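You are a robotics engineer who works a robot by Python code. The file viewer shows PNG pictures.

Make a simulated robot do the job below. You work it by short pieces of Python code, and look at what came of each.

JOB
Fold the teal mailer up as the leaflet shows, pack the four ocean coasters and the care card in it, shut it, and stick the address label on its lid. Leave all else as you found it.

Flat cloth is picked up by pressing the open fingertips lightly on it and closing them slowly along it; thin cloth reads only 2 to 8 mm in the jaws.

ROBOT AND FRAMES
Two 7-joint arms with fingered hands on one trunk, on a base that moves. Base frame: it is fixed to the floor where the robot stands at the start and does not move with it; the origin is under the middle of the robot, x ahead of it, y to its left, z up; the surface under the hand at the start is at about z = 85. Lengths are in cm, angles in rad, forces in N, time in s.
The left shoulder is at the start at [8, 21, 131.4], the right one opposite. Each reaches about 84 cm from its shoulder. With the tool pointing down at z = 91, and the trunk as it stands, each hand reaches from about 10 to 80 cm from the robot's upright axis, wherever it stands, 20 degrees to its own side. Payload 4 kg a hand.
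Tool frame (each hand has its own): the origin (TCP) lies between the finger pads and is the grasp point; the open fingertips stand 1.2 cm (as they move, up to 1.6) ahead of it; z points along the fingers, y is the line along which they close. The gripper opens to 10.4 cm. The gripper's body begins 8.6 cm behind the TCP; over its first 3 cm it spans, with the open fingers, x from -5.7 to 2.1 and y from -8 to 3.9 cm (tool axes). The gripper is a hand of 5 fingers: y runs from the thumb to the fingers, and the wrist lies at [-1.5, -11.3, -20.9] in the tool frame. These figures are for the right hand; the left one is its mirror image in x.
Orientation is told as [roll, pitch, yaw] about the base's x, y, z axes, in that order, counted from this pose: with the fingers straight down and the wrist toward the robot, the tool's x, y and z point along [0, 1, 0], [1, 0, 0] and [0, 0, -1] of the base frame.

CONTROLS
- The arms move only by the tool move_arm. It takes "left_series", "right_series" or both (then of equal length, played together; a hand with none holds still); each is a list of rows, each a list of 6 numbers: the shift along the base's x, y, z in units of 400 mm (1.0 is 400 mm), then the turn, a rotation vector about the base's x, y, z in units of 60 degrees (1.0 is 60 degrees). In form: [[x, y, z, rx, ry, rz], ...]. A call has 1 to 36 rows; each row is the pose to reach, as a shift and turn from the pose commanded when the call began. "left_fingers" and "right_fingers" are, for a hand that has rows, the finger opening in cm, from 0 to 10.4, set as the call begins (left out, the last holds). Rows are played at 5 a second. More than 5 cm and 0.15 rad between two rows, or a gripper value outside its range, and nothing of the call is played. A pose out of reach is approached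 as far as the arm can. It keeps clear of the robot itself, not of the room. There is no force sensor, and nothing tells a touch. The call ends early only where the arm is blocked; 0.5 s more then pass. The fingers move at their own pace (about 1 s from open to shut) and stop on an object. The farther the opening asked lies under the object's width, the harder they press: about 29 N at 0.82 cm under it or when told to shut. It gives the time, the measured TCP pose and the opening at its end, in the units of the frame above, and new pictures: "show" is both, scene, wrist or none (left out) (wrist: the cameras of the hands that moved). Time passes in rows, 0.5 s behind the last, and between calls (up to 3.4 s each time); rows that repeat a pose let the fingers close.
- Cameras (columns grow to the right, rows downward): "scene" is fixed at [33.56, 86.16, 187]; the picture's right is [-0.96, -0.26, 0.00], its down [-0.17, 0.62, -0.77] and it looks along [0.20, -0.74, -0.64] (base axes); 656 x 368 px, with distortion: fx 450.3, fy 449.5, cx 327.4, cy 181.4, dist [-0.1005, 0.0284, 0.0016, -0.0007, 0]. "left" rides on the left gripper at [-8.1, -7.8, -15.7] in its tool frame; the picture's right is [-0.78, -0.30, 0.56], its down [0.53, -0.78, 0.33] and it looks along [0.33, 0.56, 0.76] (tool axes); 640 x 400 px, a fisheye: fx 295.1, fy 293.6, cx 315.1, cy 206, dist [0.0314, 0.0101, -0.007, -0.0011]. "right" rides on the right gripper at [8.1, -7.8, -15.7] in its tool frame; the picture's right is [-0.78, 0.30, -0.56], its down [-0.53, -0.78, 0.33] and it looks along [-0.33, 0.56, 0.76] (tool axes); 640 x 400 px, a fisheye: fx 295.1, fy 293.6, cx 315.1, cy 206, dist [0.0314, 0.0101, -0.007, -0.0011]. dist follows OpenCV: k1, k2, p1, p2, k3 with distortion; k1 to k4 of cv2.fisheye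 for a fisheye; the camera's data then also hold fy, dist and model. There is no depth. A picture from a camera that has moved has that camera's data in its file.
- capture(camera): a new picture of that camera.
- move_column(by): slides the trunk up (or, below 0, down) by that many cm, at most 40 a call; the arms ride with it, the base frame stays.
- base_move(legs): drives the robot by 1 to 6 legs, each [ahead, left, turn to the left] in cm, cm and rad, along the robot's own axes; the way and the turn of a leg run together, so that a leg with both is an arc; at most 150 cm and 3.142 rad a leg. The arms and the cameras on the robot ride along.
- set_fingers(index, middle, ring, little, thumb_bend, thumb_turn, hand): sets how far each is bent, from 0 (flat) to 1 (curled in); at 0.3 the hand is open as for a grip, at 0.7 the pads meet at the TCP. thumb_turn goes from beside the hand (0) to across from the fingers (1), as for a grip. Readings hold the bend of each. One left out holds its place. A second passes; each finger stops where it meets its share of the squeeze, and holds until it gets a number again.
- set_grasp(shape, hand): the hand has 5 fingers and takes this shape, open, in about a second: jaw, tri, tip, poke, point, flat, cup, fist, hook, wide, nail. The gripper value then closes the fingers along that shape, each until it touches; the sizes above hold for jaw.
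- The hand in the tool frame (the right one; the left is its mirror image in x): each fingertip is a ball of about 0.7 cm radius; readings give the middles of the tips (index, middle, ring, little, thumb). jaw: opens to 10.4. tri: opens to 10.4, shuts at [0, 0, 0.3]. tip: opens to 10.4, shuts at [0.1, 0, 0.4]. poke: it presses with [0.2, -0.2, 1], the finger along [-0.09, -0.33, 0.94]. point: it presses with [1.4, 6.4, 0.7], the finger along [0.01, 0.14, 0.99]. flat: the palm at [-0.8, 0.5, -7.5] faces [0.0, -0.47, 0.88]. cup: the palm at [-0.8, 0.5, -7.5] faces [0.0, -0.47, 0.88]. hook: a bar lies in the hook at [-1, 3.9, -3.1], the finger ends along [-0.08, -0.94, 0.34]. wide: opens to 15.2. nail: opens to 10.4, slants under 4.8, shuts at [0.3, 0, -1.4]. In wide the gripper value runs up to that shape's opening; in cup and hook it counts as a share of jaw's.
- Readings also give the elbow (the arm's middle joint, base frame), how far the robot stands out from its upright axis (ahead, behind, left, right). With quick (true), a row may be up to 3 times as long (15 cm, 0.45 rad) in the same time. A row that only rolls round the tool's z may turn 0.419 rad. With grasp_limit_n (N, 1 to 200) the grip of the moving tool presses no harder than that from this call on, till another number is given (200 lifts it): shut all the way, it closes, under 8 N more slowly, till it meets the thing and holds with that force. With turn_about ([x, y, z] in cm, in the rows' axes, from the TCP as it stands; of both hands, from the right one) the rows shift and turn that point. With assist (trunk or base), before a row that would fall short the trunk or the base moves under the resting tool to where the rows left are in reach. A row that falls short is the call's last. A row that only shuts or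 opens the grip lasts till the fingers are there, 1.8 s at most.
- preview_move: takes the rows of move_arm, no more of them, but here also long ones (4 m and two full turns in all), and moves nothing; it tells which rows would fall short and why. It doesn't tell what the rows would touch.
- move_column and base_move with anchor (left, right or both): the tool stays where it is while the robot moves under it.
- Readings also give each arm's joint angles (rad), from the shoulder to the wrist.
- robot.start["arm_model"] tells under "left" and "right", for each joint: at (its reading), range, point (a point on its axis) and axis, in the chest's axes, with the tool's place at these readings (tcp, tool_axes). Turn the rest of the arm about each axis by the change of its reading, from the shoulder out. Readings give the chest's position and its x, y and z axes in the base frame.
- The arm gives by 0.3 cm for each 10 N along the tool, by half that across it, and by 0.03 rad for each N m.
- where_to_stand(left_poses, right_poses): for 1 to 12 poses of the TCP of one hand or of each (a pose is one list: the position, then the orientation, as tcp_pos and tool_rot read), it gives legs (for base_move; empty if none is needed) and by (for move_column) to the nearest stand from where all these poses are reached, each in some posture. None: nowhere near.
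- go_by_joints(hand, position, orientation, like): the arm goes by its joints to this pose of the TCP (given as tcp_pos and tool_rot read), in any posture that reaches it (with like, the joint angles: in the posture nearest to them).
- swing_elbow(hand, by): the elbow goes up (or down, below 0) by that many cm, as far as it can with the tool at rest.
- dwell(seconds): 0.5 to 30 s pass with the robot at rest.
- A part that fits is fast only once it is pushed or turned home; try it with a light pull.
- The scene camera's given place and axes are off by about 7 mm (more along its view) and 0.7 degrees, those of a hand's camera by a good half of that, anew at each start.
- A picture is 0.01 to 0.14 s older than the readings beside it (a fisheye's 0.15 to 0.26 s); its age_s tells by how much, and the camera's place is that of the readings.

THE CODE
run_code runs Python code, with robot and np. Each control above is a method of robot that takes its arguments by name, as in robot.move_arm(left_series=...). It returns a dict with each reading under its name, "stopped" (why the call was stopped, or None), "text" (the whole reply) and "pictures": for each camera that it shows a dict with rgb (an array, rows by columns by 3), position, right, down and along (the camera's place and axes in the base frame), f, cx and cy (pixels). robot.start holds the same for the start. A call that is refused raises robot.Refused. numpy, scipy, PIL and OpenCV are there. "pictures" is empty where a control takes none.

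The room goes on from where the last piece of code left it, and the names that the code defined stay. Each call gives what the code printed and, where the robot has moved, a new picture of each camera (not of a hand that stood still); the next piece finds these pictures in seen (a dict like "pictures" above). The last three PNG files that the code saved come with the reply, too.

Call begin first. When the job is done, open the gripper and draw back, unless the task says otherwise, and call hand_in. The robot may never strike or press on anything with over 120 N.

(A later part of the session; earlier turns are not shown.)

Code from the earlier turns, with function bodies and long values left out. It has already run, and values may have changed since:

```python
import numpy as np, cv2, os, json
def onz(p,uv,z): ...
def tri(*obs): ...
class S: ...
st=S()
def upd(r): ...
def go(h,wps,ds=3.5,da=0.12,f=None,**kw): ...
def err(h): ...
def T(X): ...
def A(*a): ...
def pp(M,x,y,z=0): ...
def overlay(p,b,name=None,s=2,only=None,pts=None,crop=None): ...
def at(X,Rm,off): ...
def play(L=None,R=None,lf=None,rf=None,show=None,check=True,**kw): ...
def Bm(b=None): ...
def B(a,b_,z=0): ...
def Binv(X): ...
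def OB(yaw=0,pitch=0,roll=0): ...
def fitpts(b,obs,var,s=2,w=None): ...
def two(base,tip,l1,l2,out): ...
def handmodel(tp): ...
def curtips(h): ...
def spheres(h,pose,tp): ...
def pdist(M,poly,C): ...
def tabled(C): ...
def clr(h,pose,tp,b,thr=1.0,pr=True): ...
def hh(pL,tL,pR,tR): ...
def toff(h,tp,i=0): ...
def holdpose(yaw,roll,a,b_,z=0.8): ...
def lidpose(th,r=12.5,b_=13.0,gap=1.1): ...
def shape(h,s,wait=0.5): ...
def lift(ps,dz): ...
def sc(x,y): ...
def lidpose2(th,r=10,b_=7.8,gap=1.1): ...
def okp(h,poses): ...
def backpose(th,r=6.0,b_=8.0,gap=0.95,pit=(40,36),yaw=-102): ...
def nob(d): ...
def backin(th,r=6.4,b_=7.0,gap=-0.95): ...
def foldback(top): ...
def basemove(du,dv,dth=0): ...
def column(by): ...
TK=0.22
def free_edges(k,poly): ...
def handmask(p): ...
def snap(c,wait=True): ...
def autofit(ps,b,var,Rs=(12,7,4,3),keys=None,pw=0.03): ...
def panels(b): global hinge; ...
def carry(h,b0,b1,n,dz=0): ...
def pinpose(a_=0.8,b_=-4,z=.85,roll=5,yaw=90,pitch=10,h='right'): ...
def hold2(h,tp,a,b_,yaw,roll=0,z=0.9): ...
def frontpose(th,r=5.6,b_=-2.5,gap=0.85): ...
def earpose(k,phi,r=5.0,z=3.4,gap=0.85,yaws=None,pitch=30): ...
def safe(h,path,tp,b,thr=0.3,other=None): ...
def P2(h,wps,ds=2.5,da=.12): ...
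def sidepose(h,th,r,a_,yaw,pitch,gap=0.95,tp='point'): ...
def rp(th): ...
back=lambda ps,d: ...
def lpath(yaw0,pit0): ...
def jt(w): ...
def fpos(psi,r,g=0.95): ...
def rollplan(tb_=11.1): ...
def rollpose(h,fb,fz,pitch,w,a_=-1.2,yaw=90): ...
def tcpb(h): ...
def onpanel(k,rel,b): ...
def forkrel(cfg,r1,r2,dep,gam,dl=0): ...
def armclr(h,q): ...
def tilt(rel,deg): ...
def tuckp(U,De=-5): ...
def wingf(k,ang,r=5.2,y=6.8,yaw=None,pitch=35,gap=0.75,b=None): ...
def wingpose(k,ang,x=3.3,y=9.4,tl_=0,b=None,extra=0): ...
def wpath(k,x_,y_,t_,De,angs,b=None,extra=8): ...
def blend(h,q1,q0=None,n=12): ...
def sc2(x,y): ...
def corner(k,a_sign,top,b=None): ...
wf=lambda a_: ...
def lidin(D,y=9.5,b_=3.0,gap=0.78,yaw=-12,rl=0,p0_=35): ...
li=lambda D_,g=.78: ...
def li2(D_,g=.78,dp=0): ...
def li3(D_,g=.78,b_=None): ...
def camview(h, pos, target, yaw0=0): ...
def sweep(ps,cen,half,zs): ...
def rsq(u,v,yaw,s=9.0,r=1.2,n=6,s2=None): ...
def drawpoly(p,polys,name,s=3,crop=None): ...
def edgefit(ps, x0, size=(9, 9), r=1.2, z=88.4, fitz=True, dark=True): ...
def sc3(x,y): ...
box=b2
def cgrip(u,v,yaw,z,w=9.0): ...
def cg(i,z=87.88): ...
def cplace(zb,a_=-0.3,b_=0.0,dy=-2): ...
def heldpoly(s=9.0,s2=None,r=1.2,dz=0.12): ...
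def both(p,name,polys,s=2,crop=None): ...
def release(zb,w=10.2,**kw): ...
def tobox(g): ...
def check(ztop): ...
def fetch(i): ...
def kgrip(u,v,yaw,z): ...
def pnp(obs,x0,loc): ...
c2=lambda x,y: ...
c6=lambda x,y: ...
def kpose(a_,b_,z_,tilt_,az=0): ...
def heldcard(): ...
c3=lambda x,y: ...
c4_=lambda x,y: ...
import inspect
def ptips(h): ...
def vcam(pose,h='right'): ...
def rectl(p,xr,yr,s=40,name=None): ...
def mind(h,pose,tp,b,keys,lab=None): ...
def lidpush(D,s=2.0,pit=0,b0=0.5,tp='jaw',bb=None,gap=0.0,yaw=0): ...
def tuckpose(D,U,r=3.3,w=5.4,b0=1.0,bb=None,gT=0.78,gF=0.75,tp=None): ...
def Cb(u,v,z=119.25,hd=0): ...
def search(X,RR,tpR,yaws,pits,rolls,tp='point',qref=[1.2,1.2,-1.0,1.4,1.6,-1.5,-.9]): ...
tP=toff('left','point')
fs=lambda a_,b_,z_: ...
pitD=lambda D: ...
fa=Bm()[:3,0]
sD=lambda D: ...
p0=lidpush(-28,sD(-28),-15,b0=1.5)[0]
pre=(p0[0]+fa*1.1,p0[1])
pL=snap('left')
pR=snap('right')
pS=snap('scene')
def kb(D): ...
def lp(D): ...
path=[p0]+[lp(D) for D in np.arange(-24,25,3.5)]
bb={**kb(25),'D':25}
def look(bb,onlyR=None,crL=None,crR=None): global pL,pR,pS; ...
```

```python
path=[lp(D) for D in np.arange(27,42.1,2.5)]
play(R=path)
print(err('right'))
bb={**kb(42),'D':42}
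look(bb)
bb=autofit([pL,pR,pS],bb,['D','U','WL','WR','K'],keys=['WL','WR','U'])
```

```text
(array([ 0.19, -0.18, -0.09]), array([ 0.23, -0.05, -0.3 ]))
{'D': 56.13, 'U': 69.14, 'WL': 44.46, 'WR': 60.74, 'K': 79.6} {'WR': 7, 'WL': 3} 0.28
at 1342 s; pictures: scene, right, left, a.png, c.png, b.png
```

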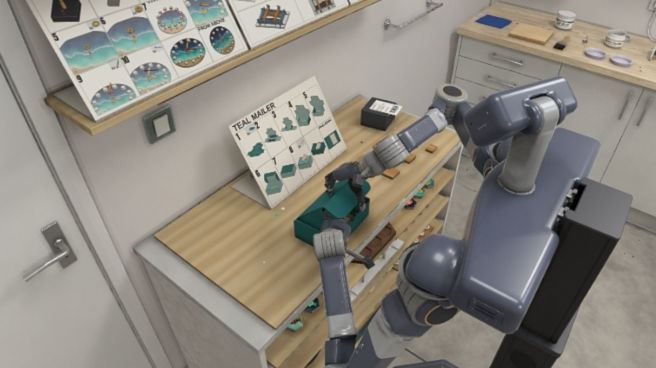

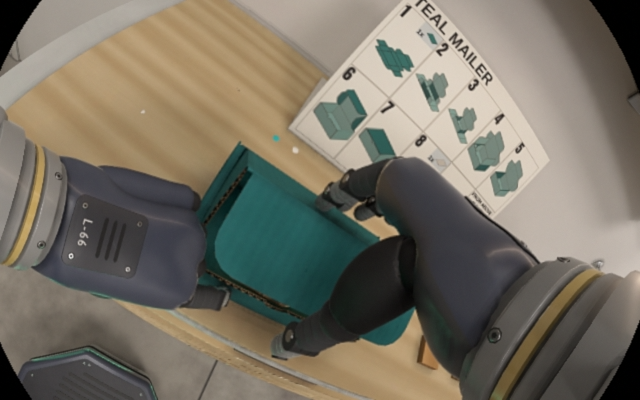

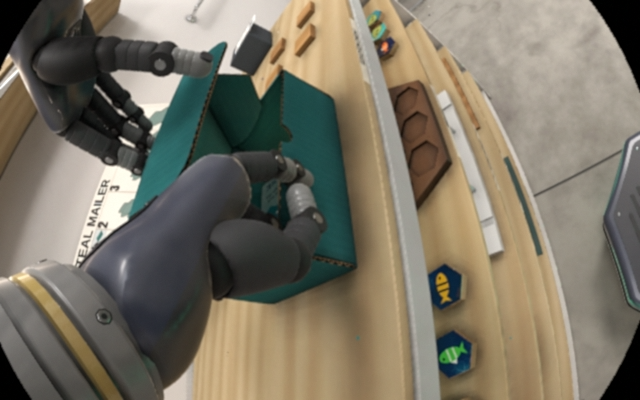

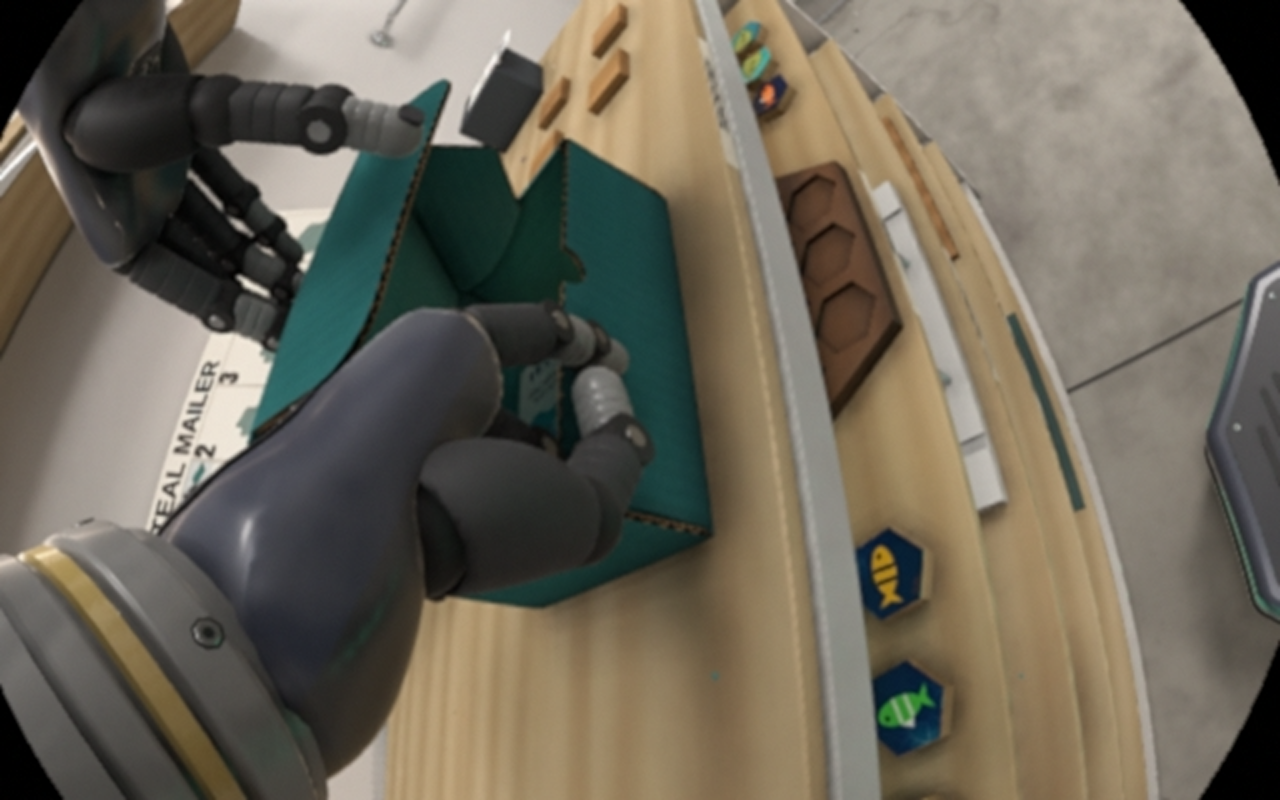

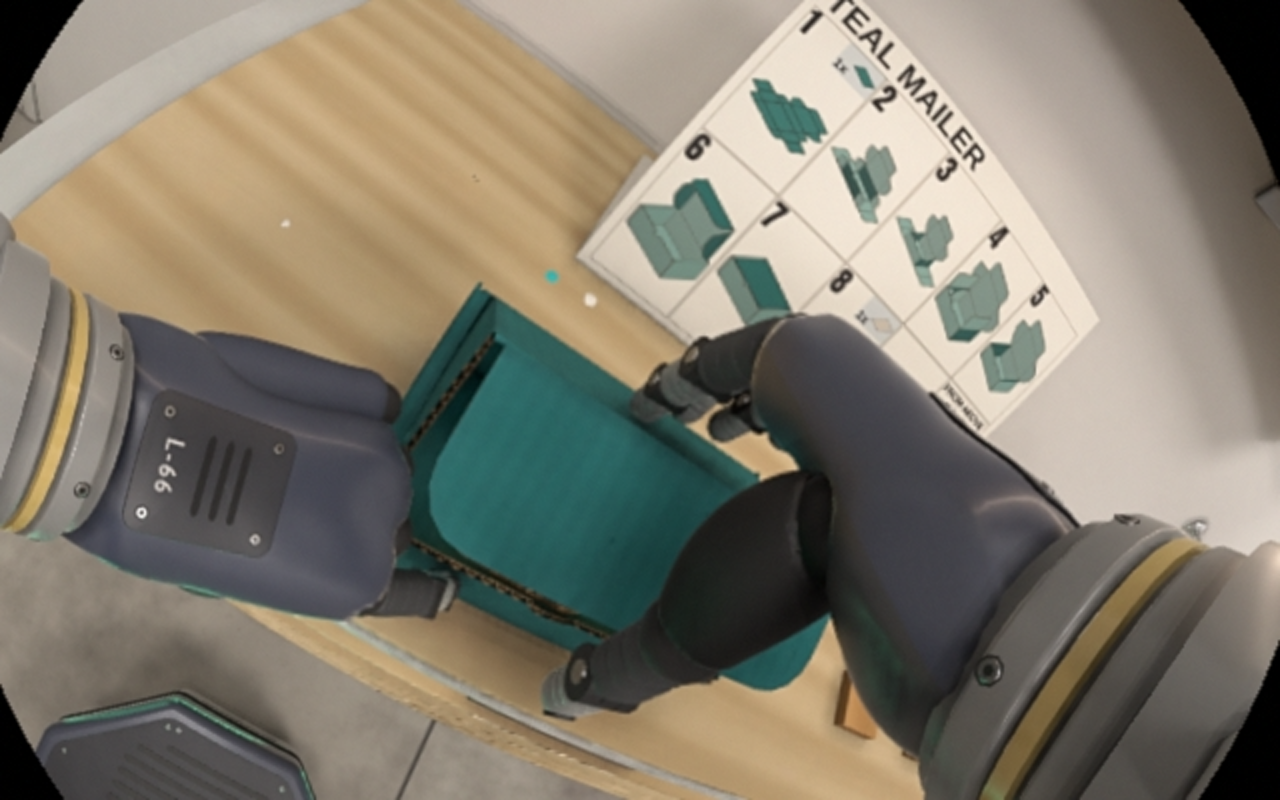

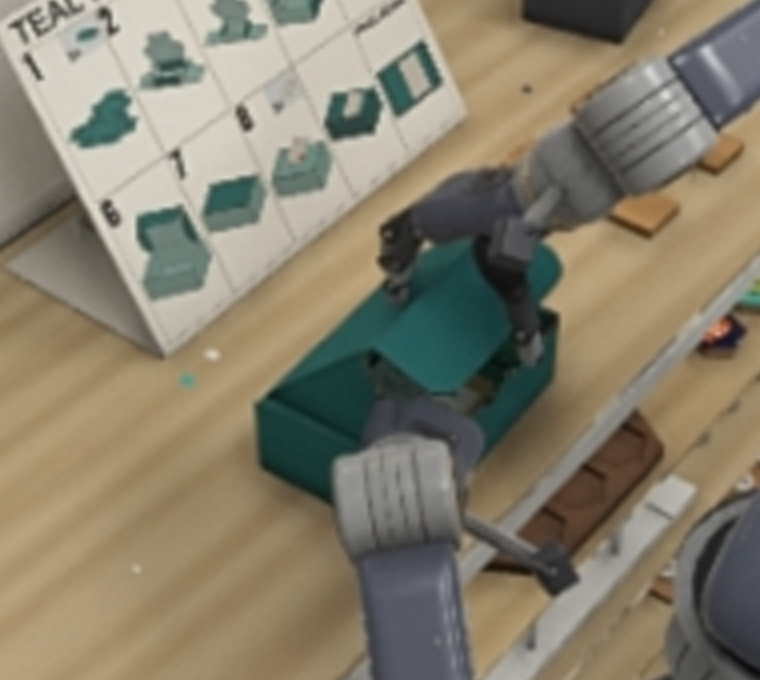

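```python
bb={**kb(42),'D':42,'K':86}
oK=OB(-70,20,-20);bs=lambda a_,b_,z_:at(B(a_,b_,z_),oK,tP)
path=P2('left',[fs(-10,6,6),fs(-10,16,8),at(B(0,20,9),OB(-74,15,0),tP),bs(10,16,7),bs(10,7.5,5.0),bs(9,7.5,4.8)],3)
path=safe('left',path,'point',bb,0.3,other=(st.cmd['right'],'jaw'))
print(okp('left',path))
play(L=path)
print(st.r['left_joint angles'],T(st.r['left_elbow']),err('left'))
look(bb,['K','D','U','L','WL'])
```

```text
every row is in reach
[0.353, 1.052, -0.929, 0.668, 1.82, -1.335, -1.134] [ 36.4   51.23 103.63] (array([-0.09, -0.37, -0.02]), array([ 0.  , -0.  , -0.26]))
at 1352 s; pictures: scene, left, a.png, c.png, b.png
```

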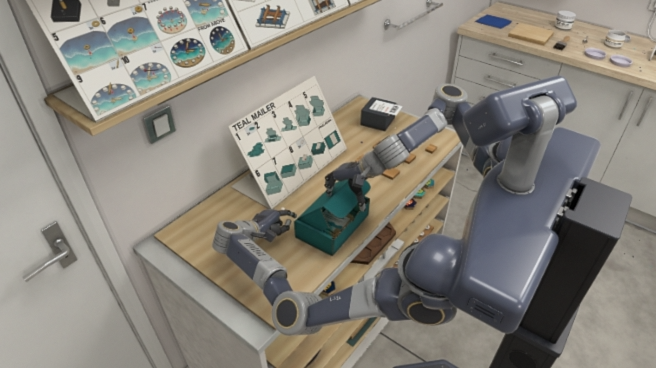

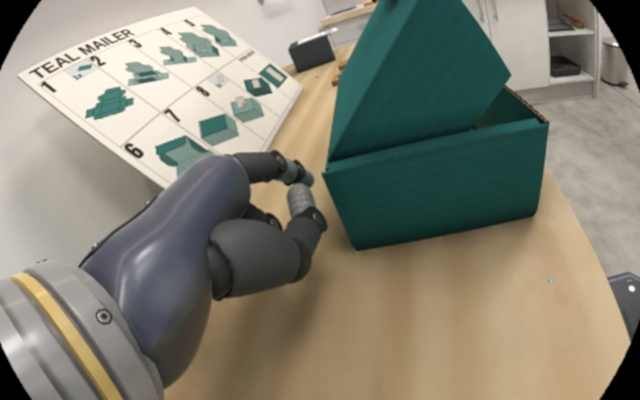

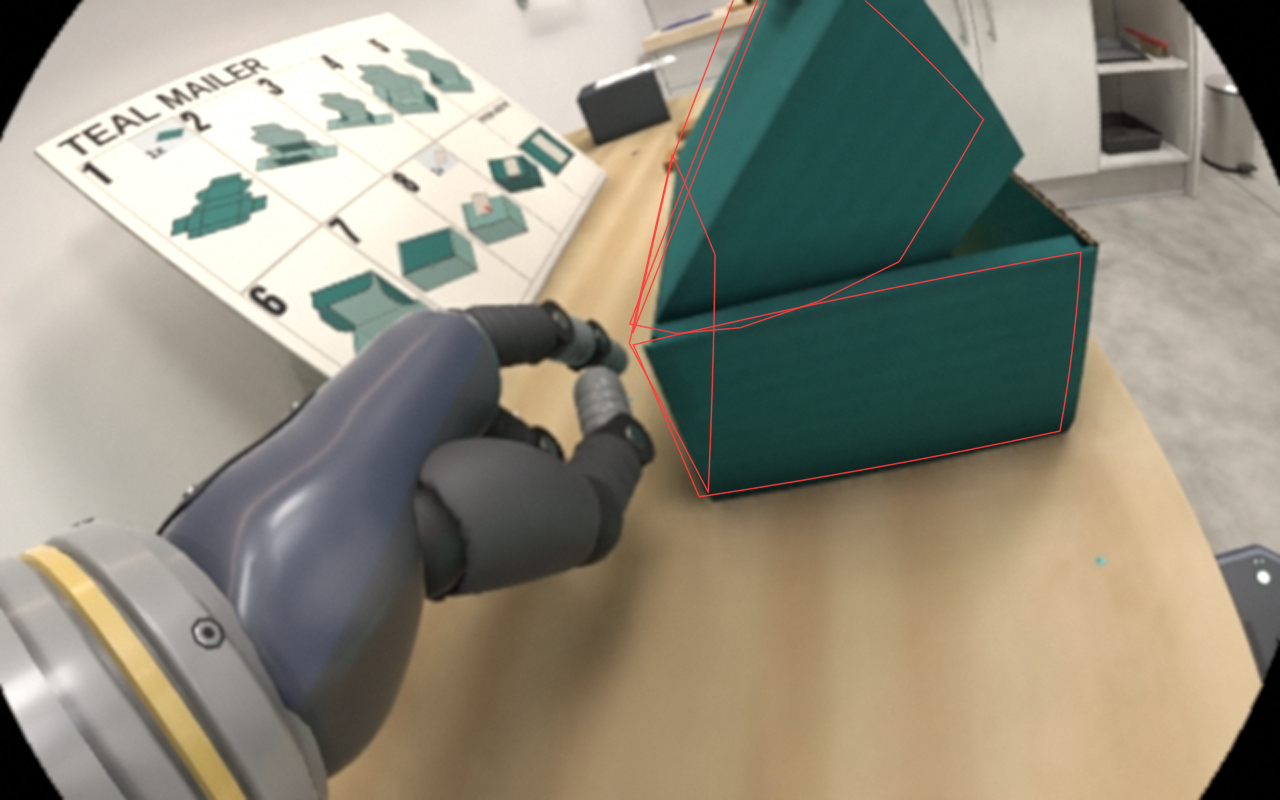

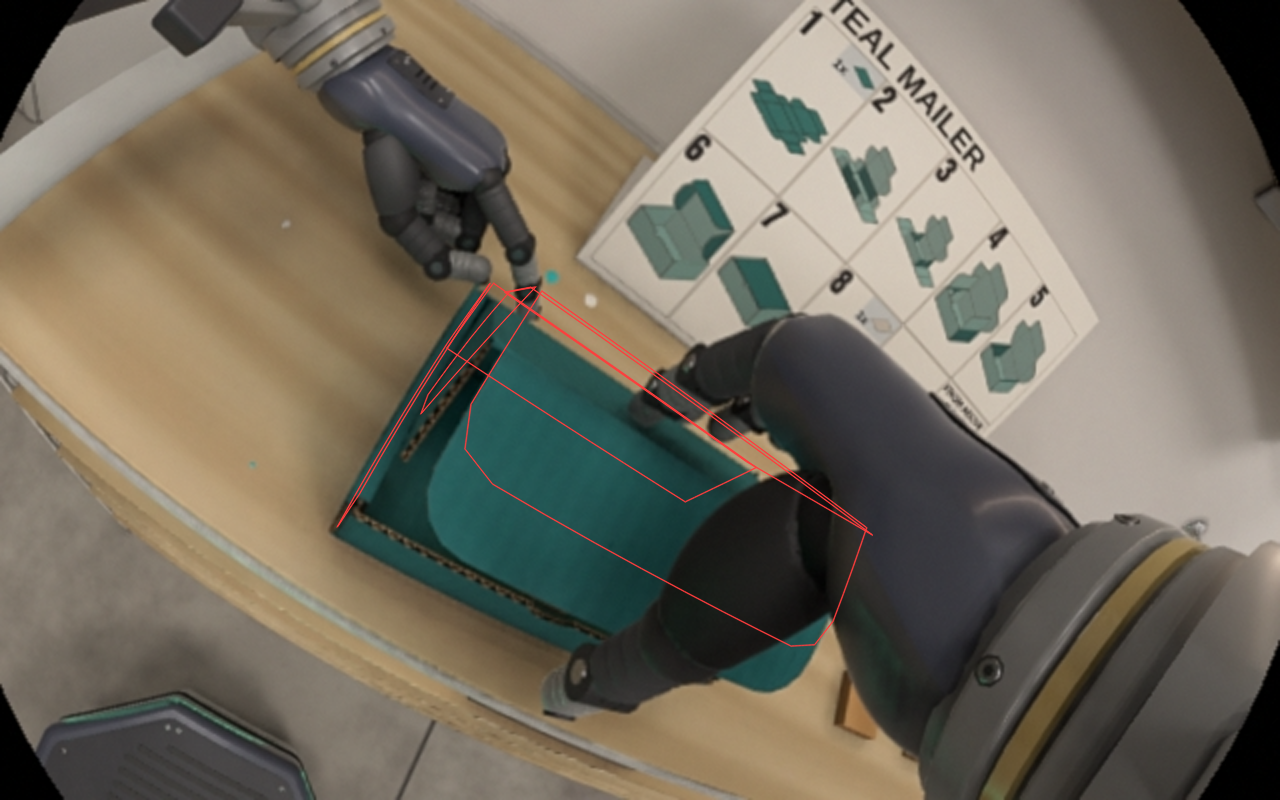

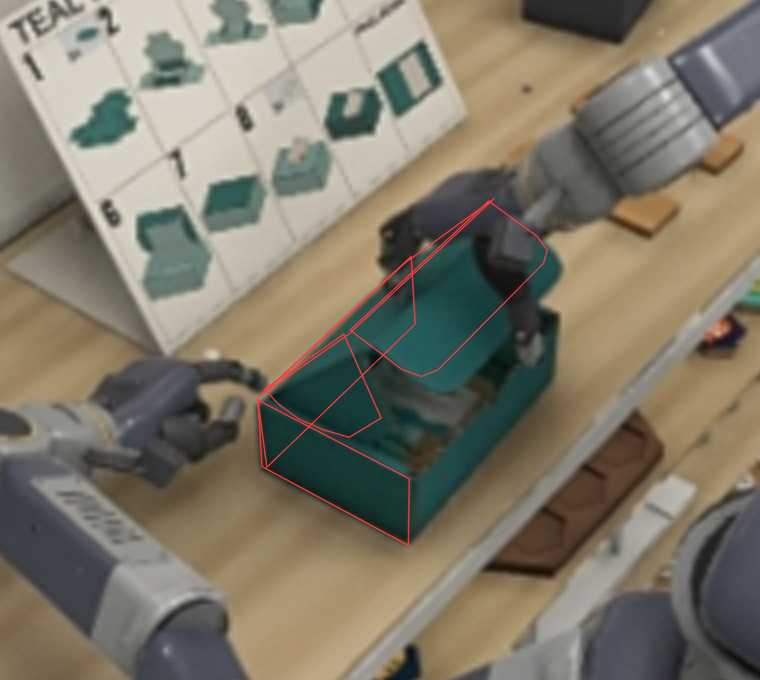

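```python
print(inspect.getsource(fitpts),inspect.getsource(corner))
px2=lambda x,y,s=2:((x+.5)/s-.5,(y+.5)/s-.5)
for nm,p,px,z in [('Lb back',pL,(713,501),86.2),('Lb front',pL,(1072,430),86.2),('Lt front',pL,(1097,246),93.65),('Lt back',pL,(643,347),93.65),('R: Lt front',pR,(333,528),93.65),('R: Lt back',pR,(482,284),93.65),('R: Rt back',pR,(757,475),93.65)]:
    print(nm,Binv(onz(p,px2(*px),z)).round(2))
print(Binv(tri([(pL,px2(1097,246)),(pR,px2(333,528))])[0] if isinstance(tri([(pL,px2(1097,246)),(pR,px2(333,528))]),tuple) else tri([(pL,px2(1097,246)),(pR,px2(333,528))])))
print(Binv(tri([(pL,px2(643,347)),(pR,px2(482,284))])[0] if isinstance(tri([(pL,px2(1097,246)),(pR,px2(333,528))]),tuple) else tri([(pL,px2(643,347)),(pR,px2(482,284))])))
```

```text
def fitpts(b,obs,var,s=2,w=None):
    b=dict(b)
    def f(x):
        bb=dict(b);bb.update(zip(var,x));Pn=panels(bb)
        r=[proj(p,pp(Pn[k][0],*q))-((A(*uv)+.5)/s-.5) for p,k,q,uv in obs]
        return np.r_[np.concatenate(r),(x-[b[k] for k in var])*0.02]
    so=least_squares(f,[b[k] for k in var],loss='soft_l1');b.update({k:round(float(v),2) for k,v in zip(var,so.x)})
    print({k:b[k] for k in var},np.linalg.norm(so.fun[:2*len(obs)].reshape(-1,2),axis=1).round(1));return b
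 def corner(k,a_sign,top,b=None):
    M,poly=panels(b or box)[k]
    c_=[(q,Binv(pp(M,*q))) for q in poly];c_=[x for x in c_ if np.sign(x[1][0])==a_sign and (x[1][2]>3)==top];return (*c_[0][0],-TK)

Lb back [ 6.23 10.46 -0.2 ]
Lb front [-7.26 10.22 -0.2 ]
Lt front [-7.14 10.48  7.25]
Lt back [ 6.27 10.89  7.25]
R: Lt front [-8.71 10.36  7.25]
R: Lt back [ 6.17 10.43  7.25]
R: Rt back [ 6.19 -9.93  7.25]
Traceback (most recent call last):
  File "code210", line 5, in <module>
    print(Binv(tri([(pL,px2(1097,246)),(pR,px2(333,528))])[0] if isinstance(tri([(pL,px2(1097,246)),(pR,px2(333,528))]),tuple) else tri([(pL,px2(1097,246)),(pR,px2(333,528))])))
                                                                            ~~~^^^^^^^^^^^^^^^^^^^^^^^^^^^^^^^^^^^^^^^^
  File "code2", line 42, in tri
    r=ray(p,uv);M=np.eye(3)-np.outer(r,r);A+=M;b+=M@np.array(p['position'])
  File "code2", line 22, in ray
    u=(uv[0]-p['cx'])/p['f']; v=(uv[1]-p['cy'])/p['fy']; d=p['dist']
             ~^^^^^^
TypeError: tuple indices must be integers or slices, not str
at 1352 s; pictures: none, as the robot has not moved
```

```python
box['u']=round(box['u']-0.48,2);box['v']=round(box['v']-0.02,2);box['WL']=88
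path=[lp(D) for D in np.arange(46,72.1,2.6)]
for D in (60,72): print(clr('right',lp(D),'jaw',{**kb(D),'D':D},1.0),Binv(pp(panels({**kb(D),'D':D})['U'][0],6.4,0,0)).round(1))
print(okp('right',path))
play(R=path)
print(err('right'),st.r['right_joint angles'])
bb={**kb(72),'D':72}
look(bb,['K','D','U','L','F'])
```

```text
{'D:ring_tip': 0.4, 'D:middle_tip': -0.0, 'D:index_tip': 0.1} [-9.4 -0.   9.2]
{'D:ring_tip': 0.4, 'D:middle_tip': -0.0, 'D:index_tip': 0.1} [-9.6 -0.   5.8]
every row is in reach
(array([ 0.06, -0.22, -0.11]), array([ 0.69, -0.07, -0.13])) [0.51, 1.583, -1.676, 2.166, 0.784, -1.527, 1.676]
at 1360 s; pictures: scene, right, a.png, c.png, b.png
```

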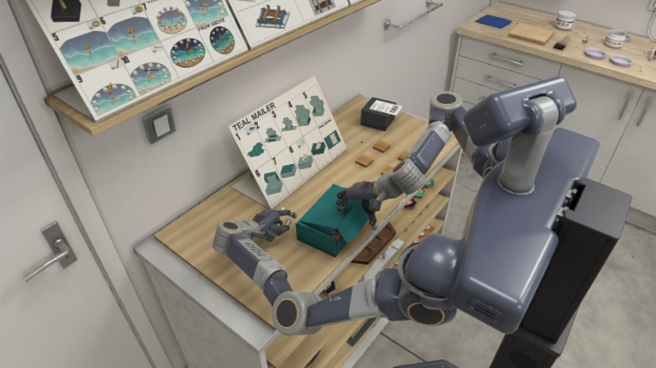

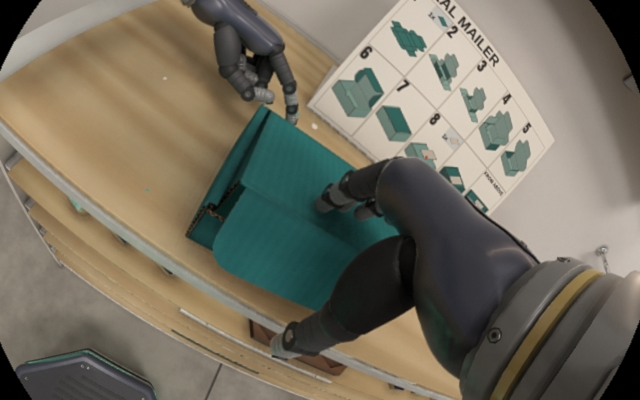

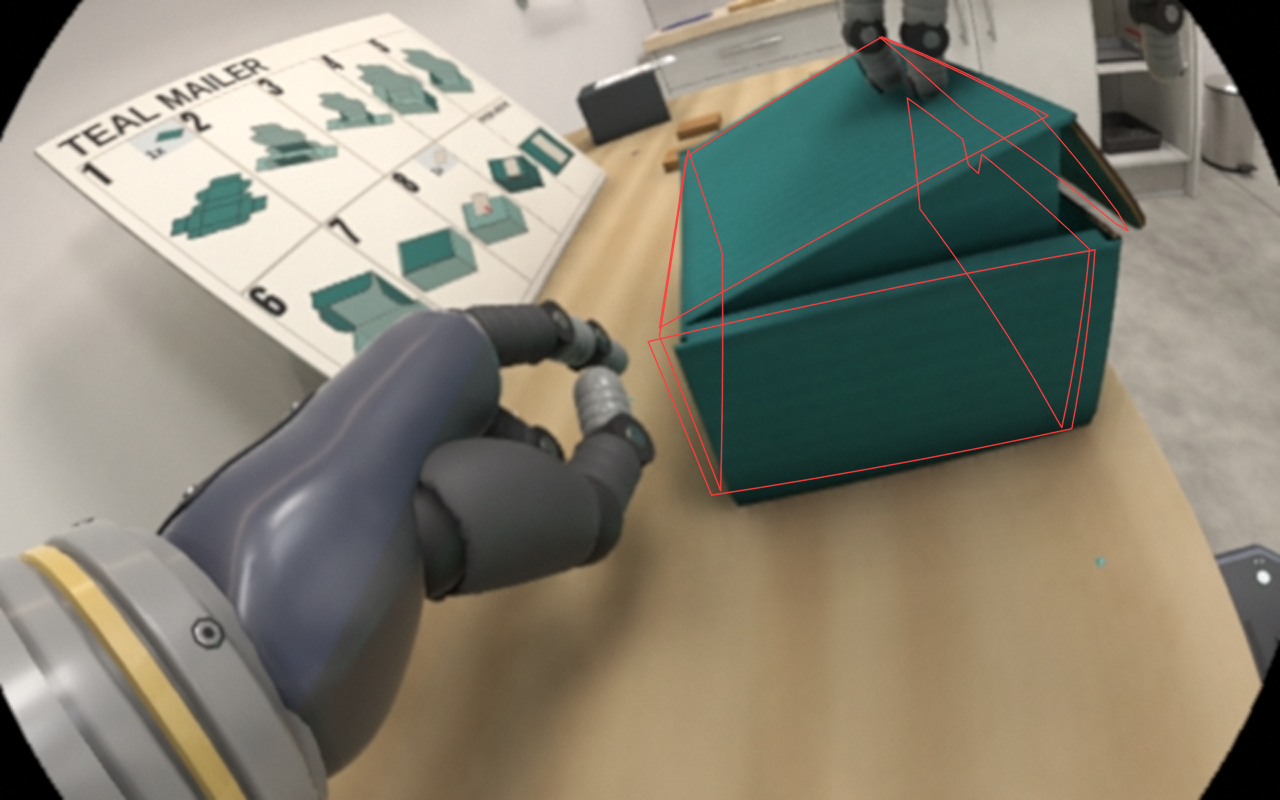

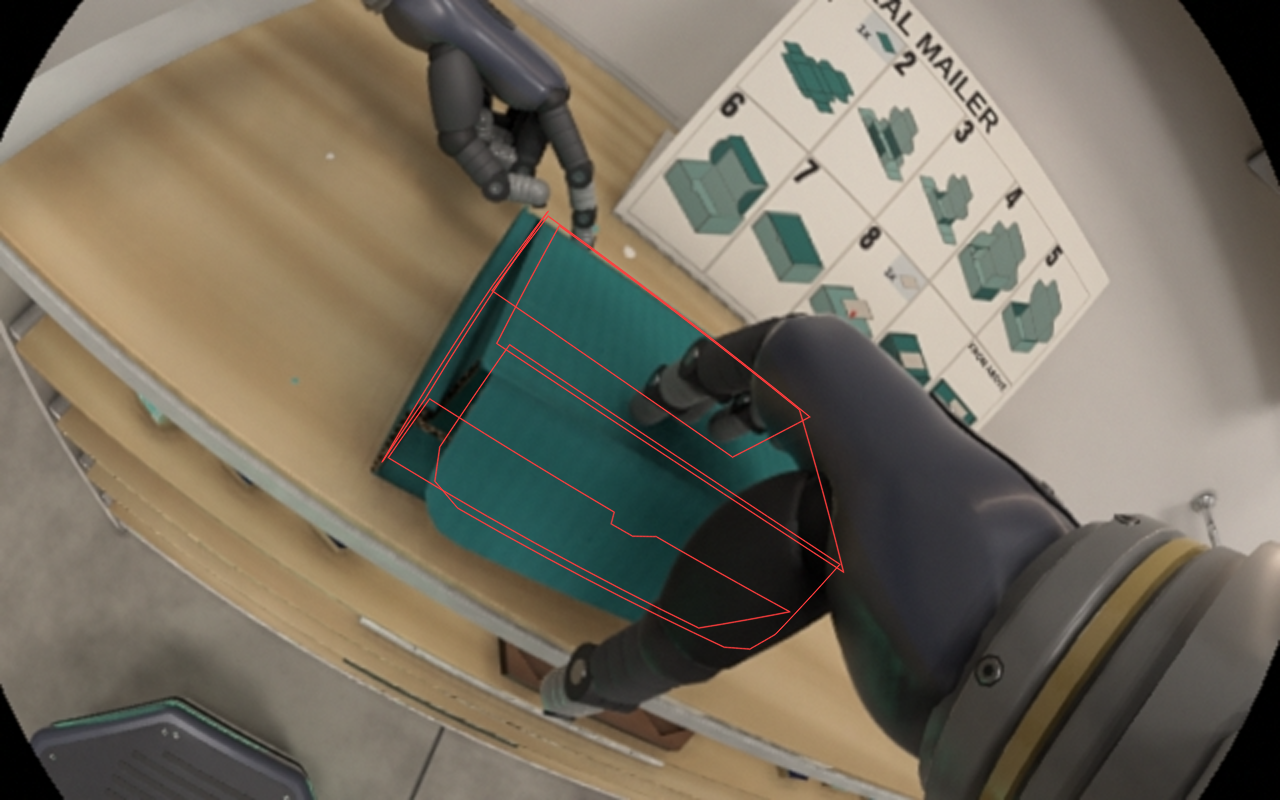

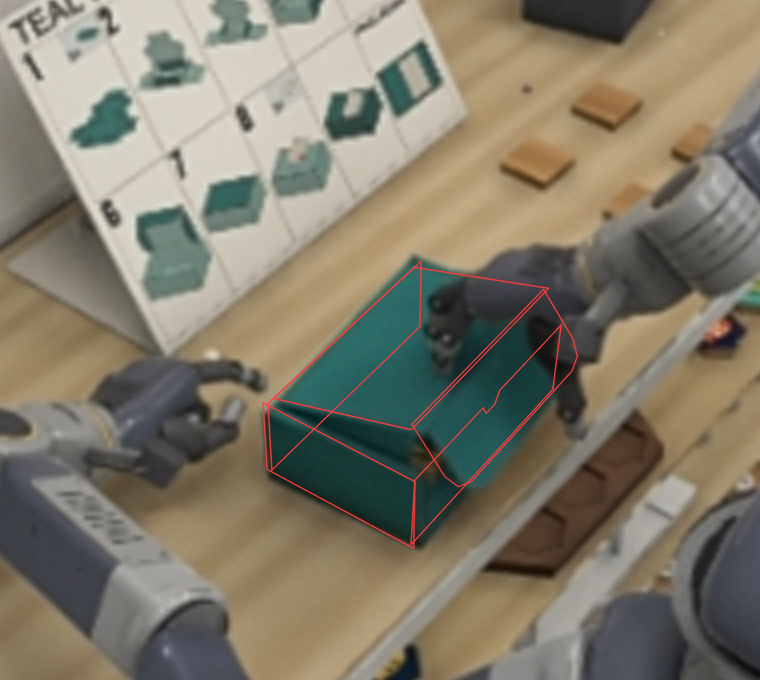

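```python
c=st.cmd['right']
path=P2('right',[(c[0]+A(0.5,0,2.5),c[1]),(c[0]+A(1.5,0,5),c[1]),(c[0]+A(2.0,0,8),c[1]),(c[0]+A(2.0,0,11),c[1])],1.0)
play(R=path)
bb={**box,'D':48,'K':87}
look(bb,[])
```

```text
at 1369 s; pictures: scene, right, a.png, c.png, b.png
```

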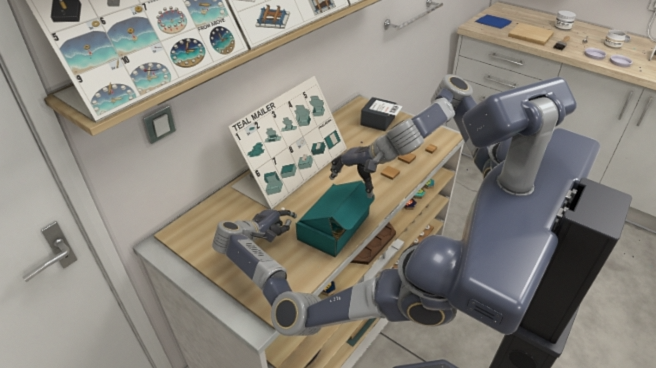

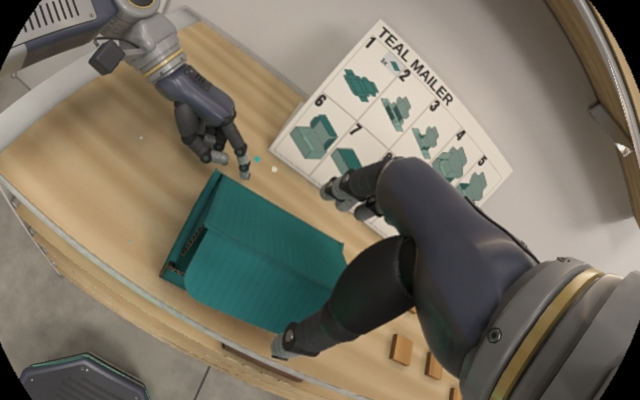

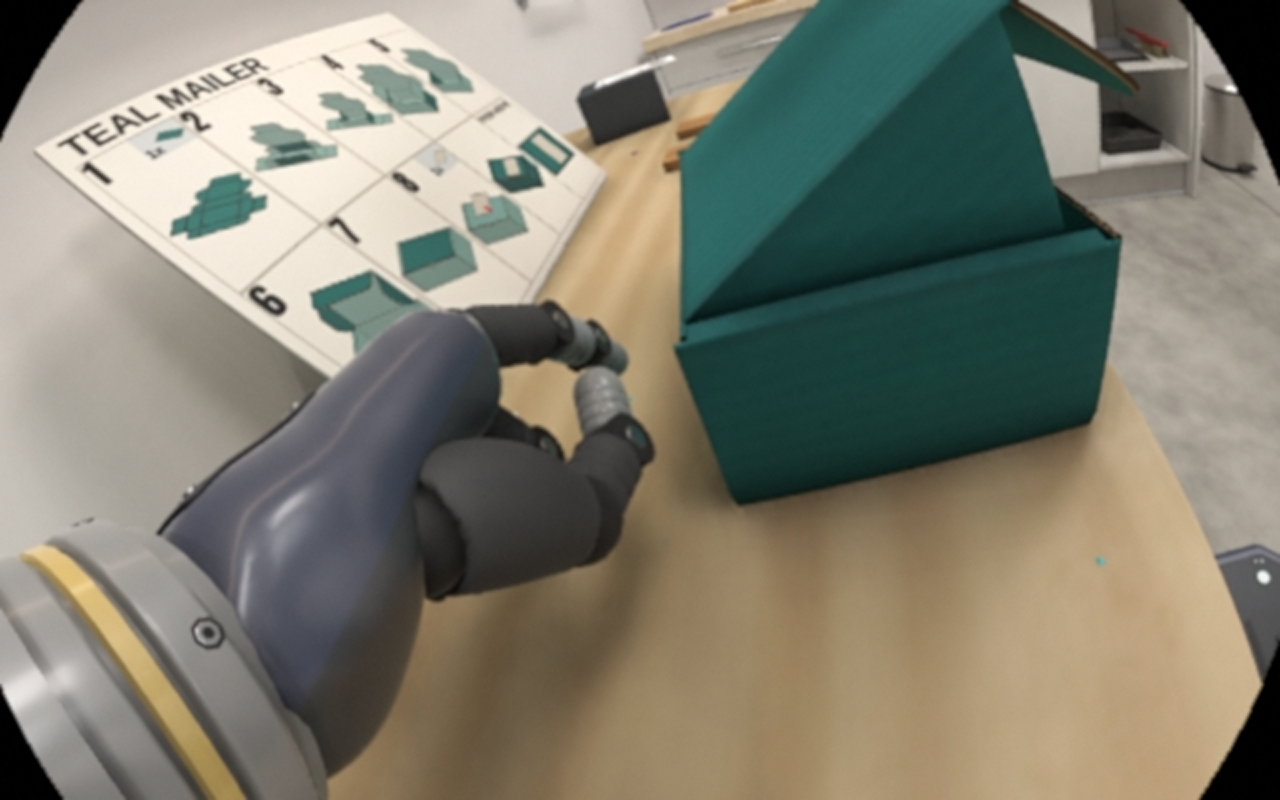

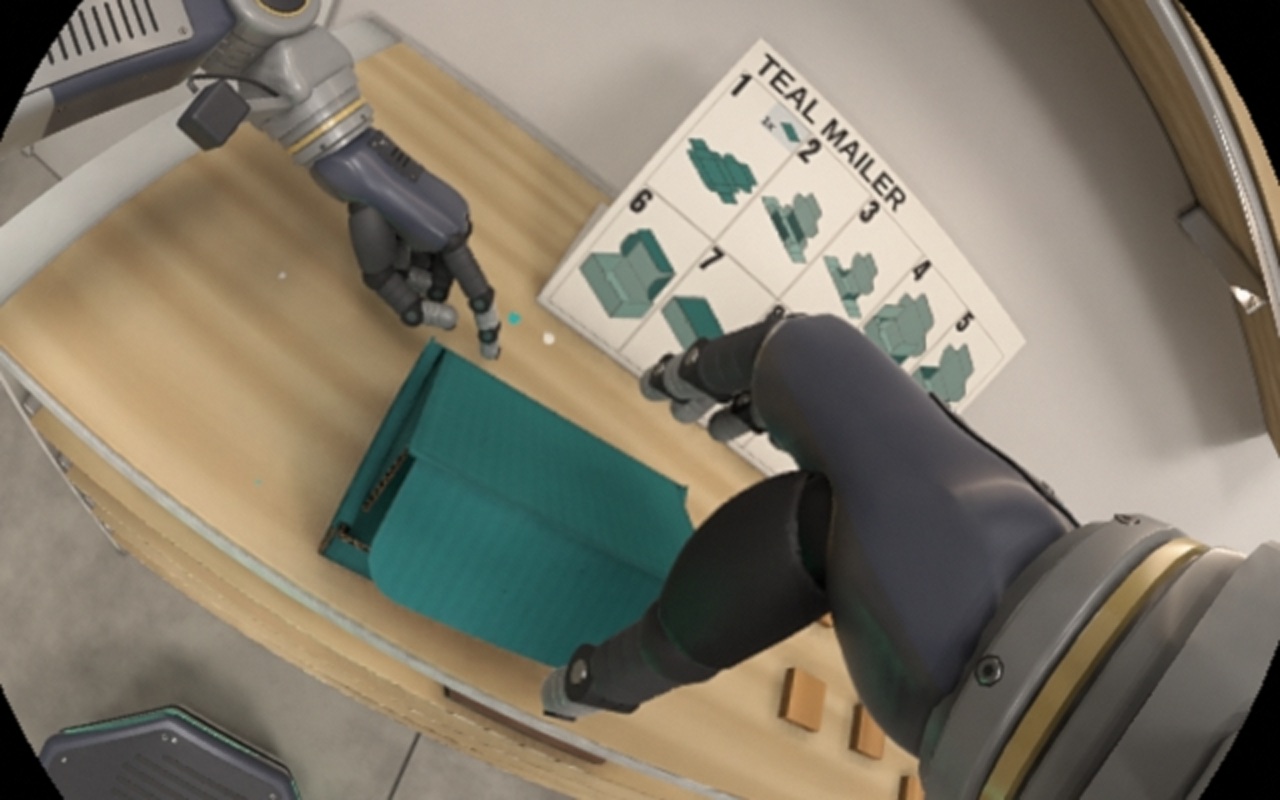

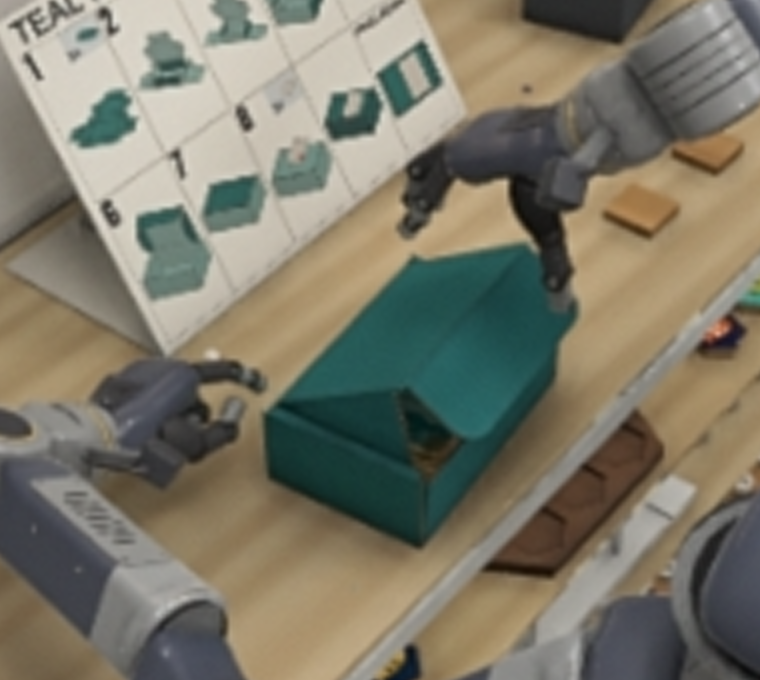

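```python
scp=lambda x,y:((x+.5)/2+230*2-.5,(y+.5)/2+120*2-.5)
PD=panels(box)
sgD=np.sign(PD['D'][0][:3,1]@Bm()[:3,1])
obs=[(pL,'L',corner('L',1,False),(741,505)),(pL,'L',corner('L',-1,False),(1093,421)),(pL,'L',corner('L',-1,True),(1119,237)),(pL,'L',corner('L',1,True),(676,349)),(pL,'R',corner('R',1,True),(681,153)),
(pR,'L',corner('L',1,True),(432,338)),(pR,'R',corner('R',1,True),(686,486)),(pR,'L',corner('L',-1,False),(320,552)),
(pR,'U',(0,8.8*sgD,-TK),(411,455)),(pL,'U',(0,8.8*sgD,-TK),(1010,0)),(pL,'U',(6.3,7.3*sgD,-TK/2),(1138,90)),
(pS,'L',corner('L',1,True),scp(266,412)),(pS,'L',corner('L',-1,False),scp(421,547)),(pS,'R',corner('R',1,True),scp(414,257)),(pS,'U',(0,8.8*sgD,-TK),scp(405,390)),(pS,'U',(0,-8.8*sgD,-TK),scp(525,244))]
bb=fitpts({**box,'D':52,'K':90},obs,['u','v','yaw','D','U'])
ks=['L','K','D','U','F']
overlay(pL,bb,'a.png',2,only=ks,crop=(280,0,620,280));overlay(pR,bb,'c.png',3,only=ks,crop=(130,130,400,370));overlay(pS,bb,'b.png',5,only=ks,crop=(270,160,400,270));
```

```text
{'u': 56.45, 'v': 12.55, 'yaw': 5.9, 'D': 57.91, 'U': 63.89} [2.5 0.8 3.4 0.5 1.7 2.2 1.  1.  4.  0.5 0.1 0.5 1.8 0.6 0.9 2.3]
at 1369 s; pictures: a.png, c.png, b.png
```

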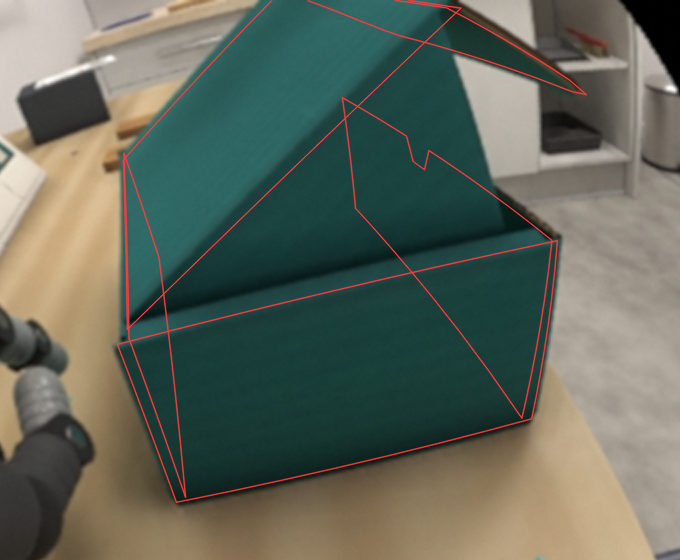

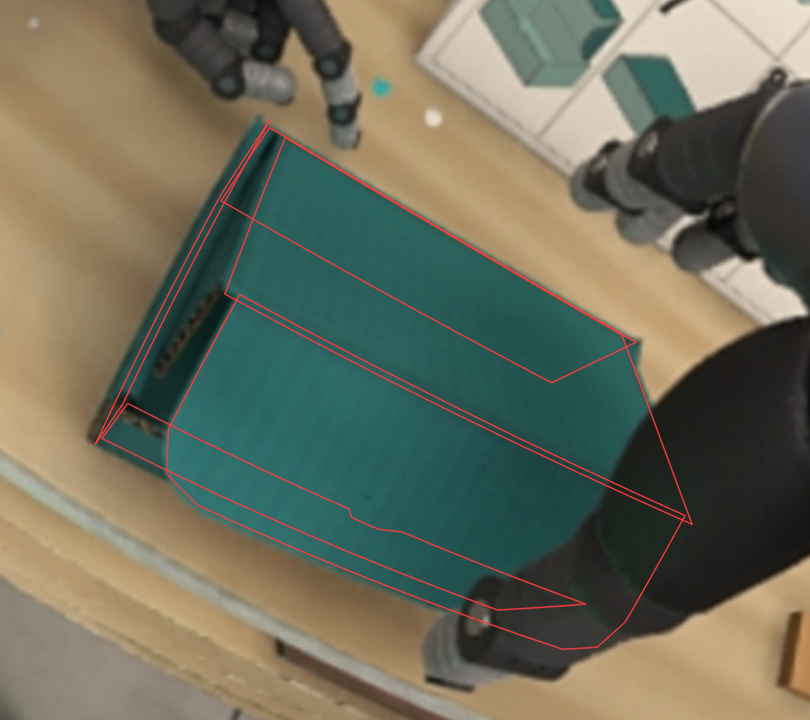

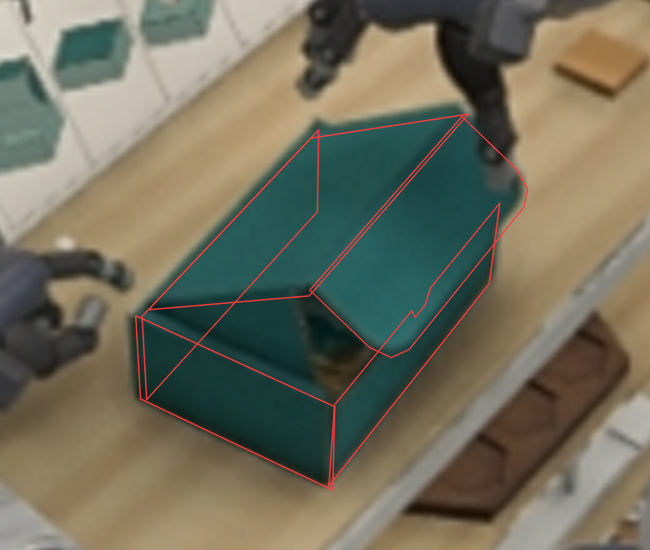

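```python
box.update(bb);fa=Bm()[:3,0];fb=Bm()[:3,1]
oK=OB(-72,20,-22);bs=lambda a_,b_,z_:at(B(a_,b_,z_),oK,tP)
print(clr('left',bs(7.85,7.0,4.8),curtips('left'),box,1.0))
pathL=P2('left',[bs(9,7.0,4.8),bs(7.9,7.0,4.8)],0.7)
c=st.cmd['right']
play(L=pathL,R=[c],rf=5.4,grasp_limit_n=30)
upd(robot.dwell(seconds=0.6))
tpR=curtips('right');print(tpR)
def tp_(D,U,r,gF=1.0,gT=0.8,K=90): return tuckpose(D,U,r=r,b0=5.0,bb={**box,'K':K},tp=tpR,gF=gF,gT=gT)
for a_ in [(58,64,3.7),(58,80,3.55),(59,95,3.4),(60,108,3.3),(64,108,3.3),(70,106,3.3)]:
    ps,pit,x=tp_(*a_);b2={**box,'D':a_[0],'U':a_[1]}
    print(a_,round(pit),round(x,1),'thumb',Binv(ps[0]+ps[1]@tpR[4]).round(2),'tip',Binv(pp(panels(b2)['U'][0],6.35,0,-TK)).round(2),clr('right',ps,tpR,b2,0.7))
p0=tp_(58,64,3.7)[0];nU=-panels(box)['U'][0][:3,2]
pre=(p0[0]+nU*0.9,p0[1])
path=safe('right',P2('right',[(pre[0]+A(0,0,4),pre[1]),pre],1.5),tpR,box,0.4,other=(st.cmd['left'],'point'))
print(okp('right',path));play(R=path);print(err('right'),err('left'),st.r['right_joint angles'])
look(box,['U'])
```

```text
{'K:thumb_tip': 0.3, 'K:index_tip': 0.3, 'K:index': 0.8, 'KL:thumb_tip': 0.3, 'L:thumb_tip': -0.0, 'L1:thumb_tip': 0.3, 'L2:thumb_tip': 0.6, 'D:index_tip': 1.0, 'D:index': 0.9}
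[[ 0.63  3.49  0.39]
 [-1.    3.38  0.4 ]
 [-2.72  3.47  0.08]
 [-4.2   3.69 -1.24]
 [-0.01 -3.47  0.38]]
(58, 64, 3.7) 4 9.8 thumb [-7.95  5.   12.56] tip [-9.77  0.   10.48] {'D:ring_tip': 0.6, 'D:middle_tip': 0.3, 'D:index_tip': 0.3, 'U:thumb_tip': 0.0}
(58, 80, 3.55) 8 9.1 thumb [-7.36  5.   11.74] tip [-8.64  0.    9.12] {'D:ring_tip': 0.6, 'D:middle_tip': 0.3, 'D:index_tip': 0.3, 'U:thumb_tip': 0.0}
(59, 95, 3.4) 10 8.3 thumb [-6.72  5.   10.94] tip [-7.29  0.    7.94] {'D:ring_tip': 0.6, 'D:middle_tip': 0.3, 'D:index_tip': 0.3, 'U:thumb_tip': 0.0}
(60, 108, 3.3) 10 7.5 thumb [-6.1   5.   10.38] tip [-5.95  0.    7.23] {'D:ring_tip': 0.6, 'D:middle_tip': 0.3, 'D:index_tip': 0.3, 'U:thumb_tip': 0.0}
(64, 108, 3.3) 14 7.5 thumb [-6.3   5.    9.49] tip [-5.94  0.    6.35] {'D:ring_tip': 0.6, 'D:middle_tip': 0.3, 'D:index_tip': 0.3, 'U:thumb_tip': 0.0}
(70, 106, 3.3) 20 7.6 thumb [-6.61  5.    8.15] tip [-6.03  0.    5.05] {'F:thumb_tip': 0.4, 'D:ring_tip': 0.6, 'D:middle_tip': 0.3, 'D:index_tip': 0.3, 'U:thumb_tip': 0.0}
every row is in reach
(array([ 0.14, -0.19, -0.11]), array([ 0.22, -0.47, -0.09])) (array([-0.04, -0.32,  0.04]), array([ 0.14, -0.17, -0.05])) [0.456, 1.648, -1.569, 2.002, 0.922, -1.464, 1.499]
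at 1377 s; pictures: scene, right, left, a.png, c.png, b.png
```

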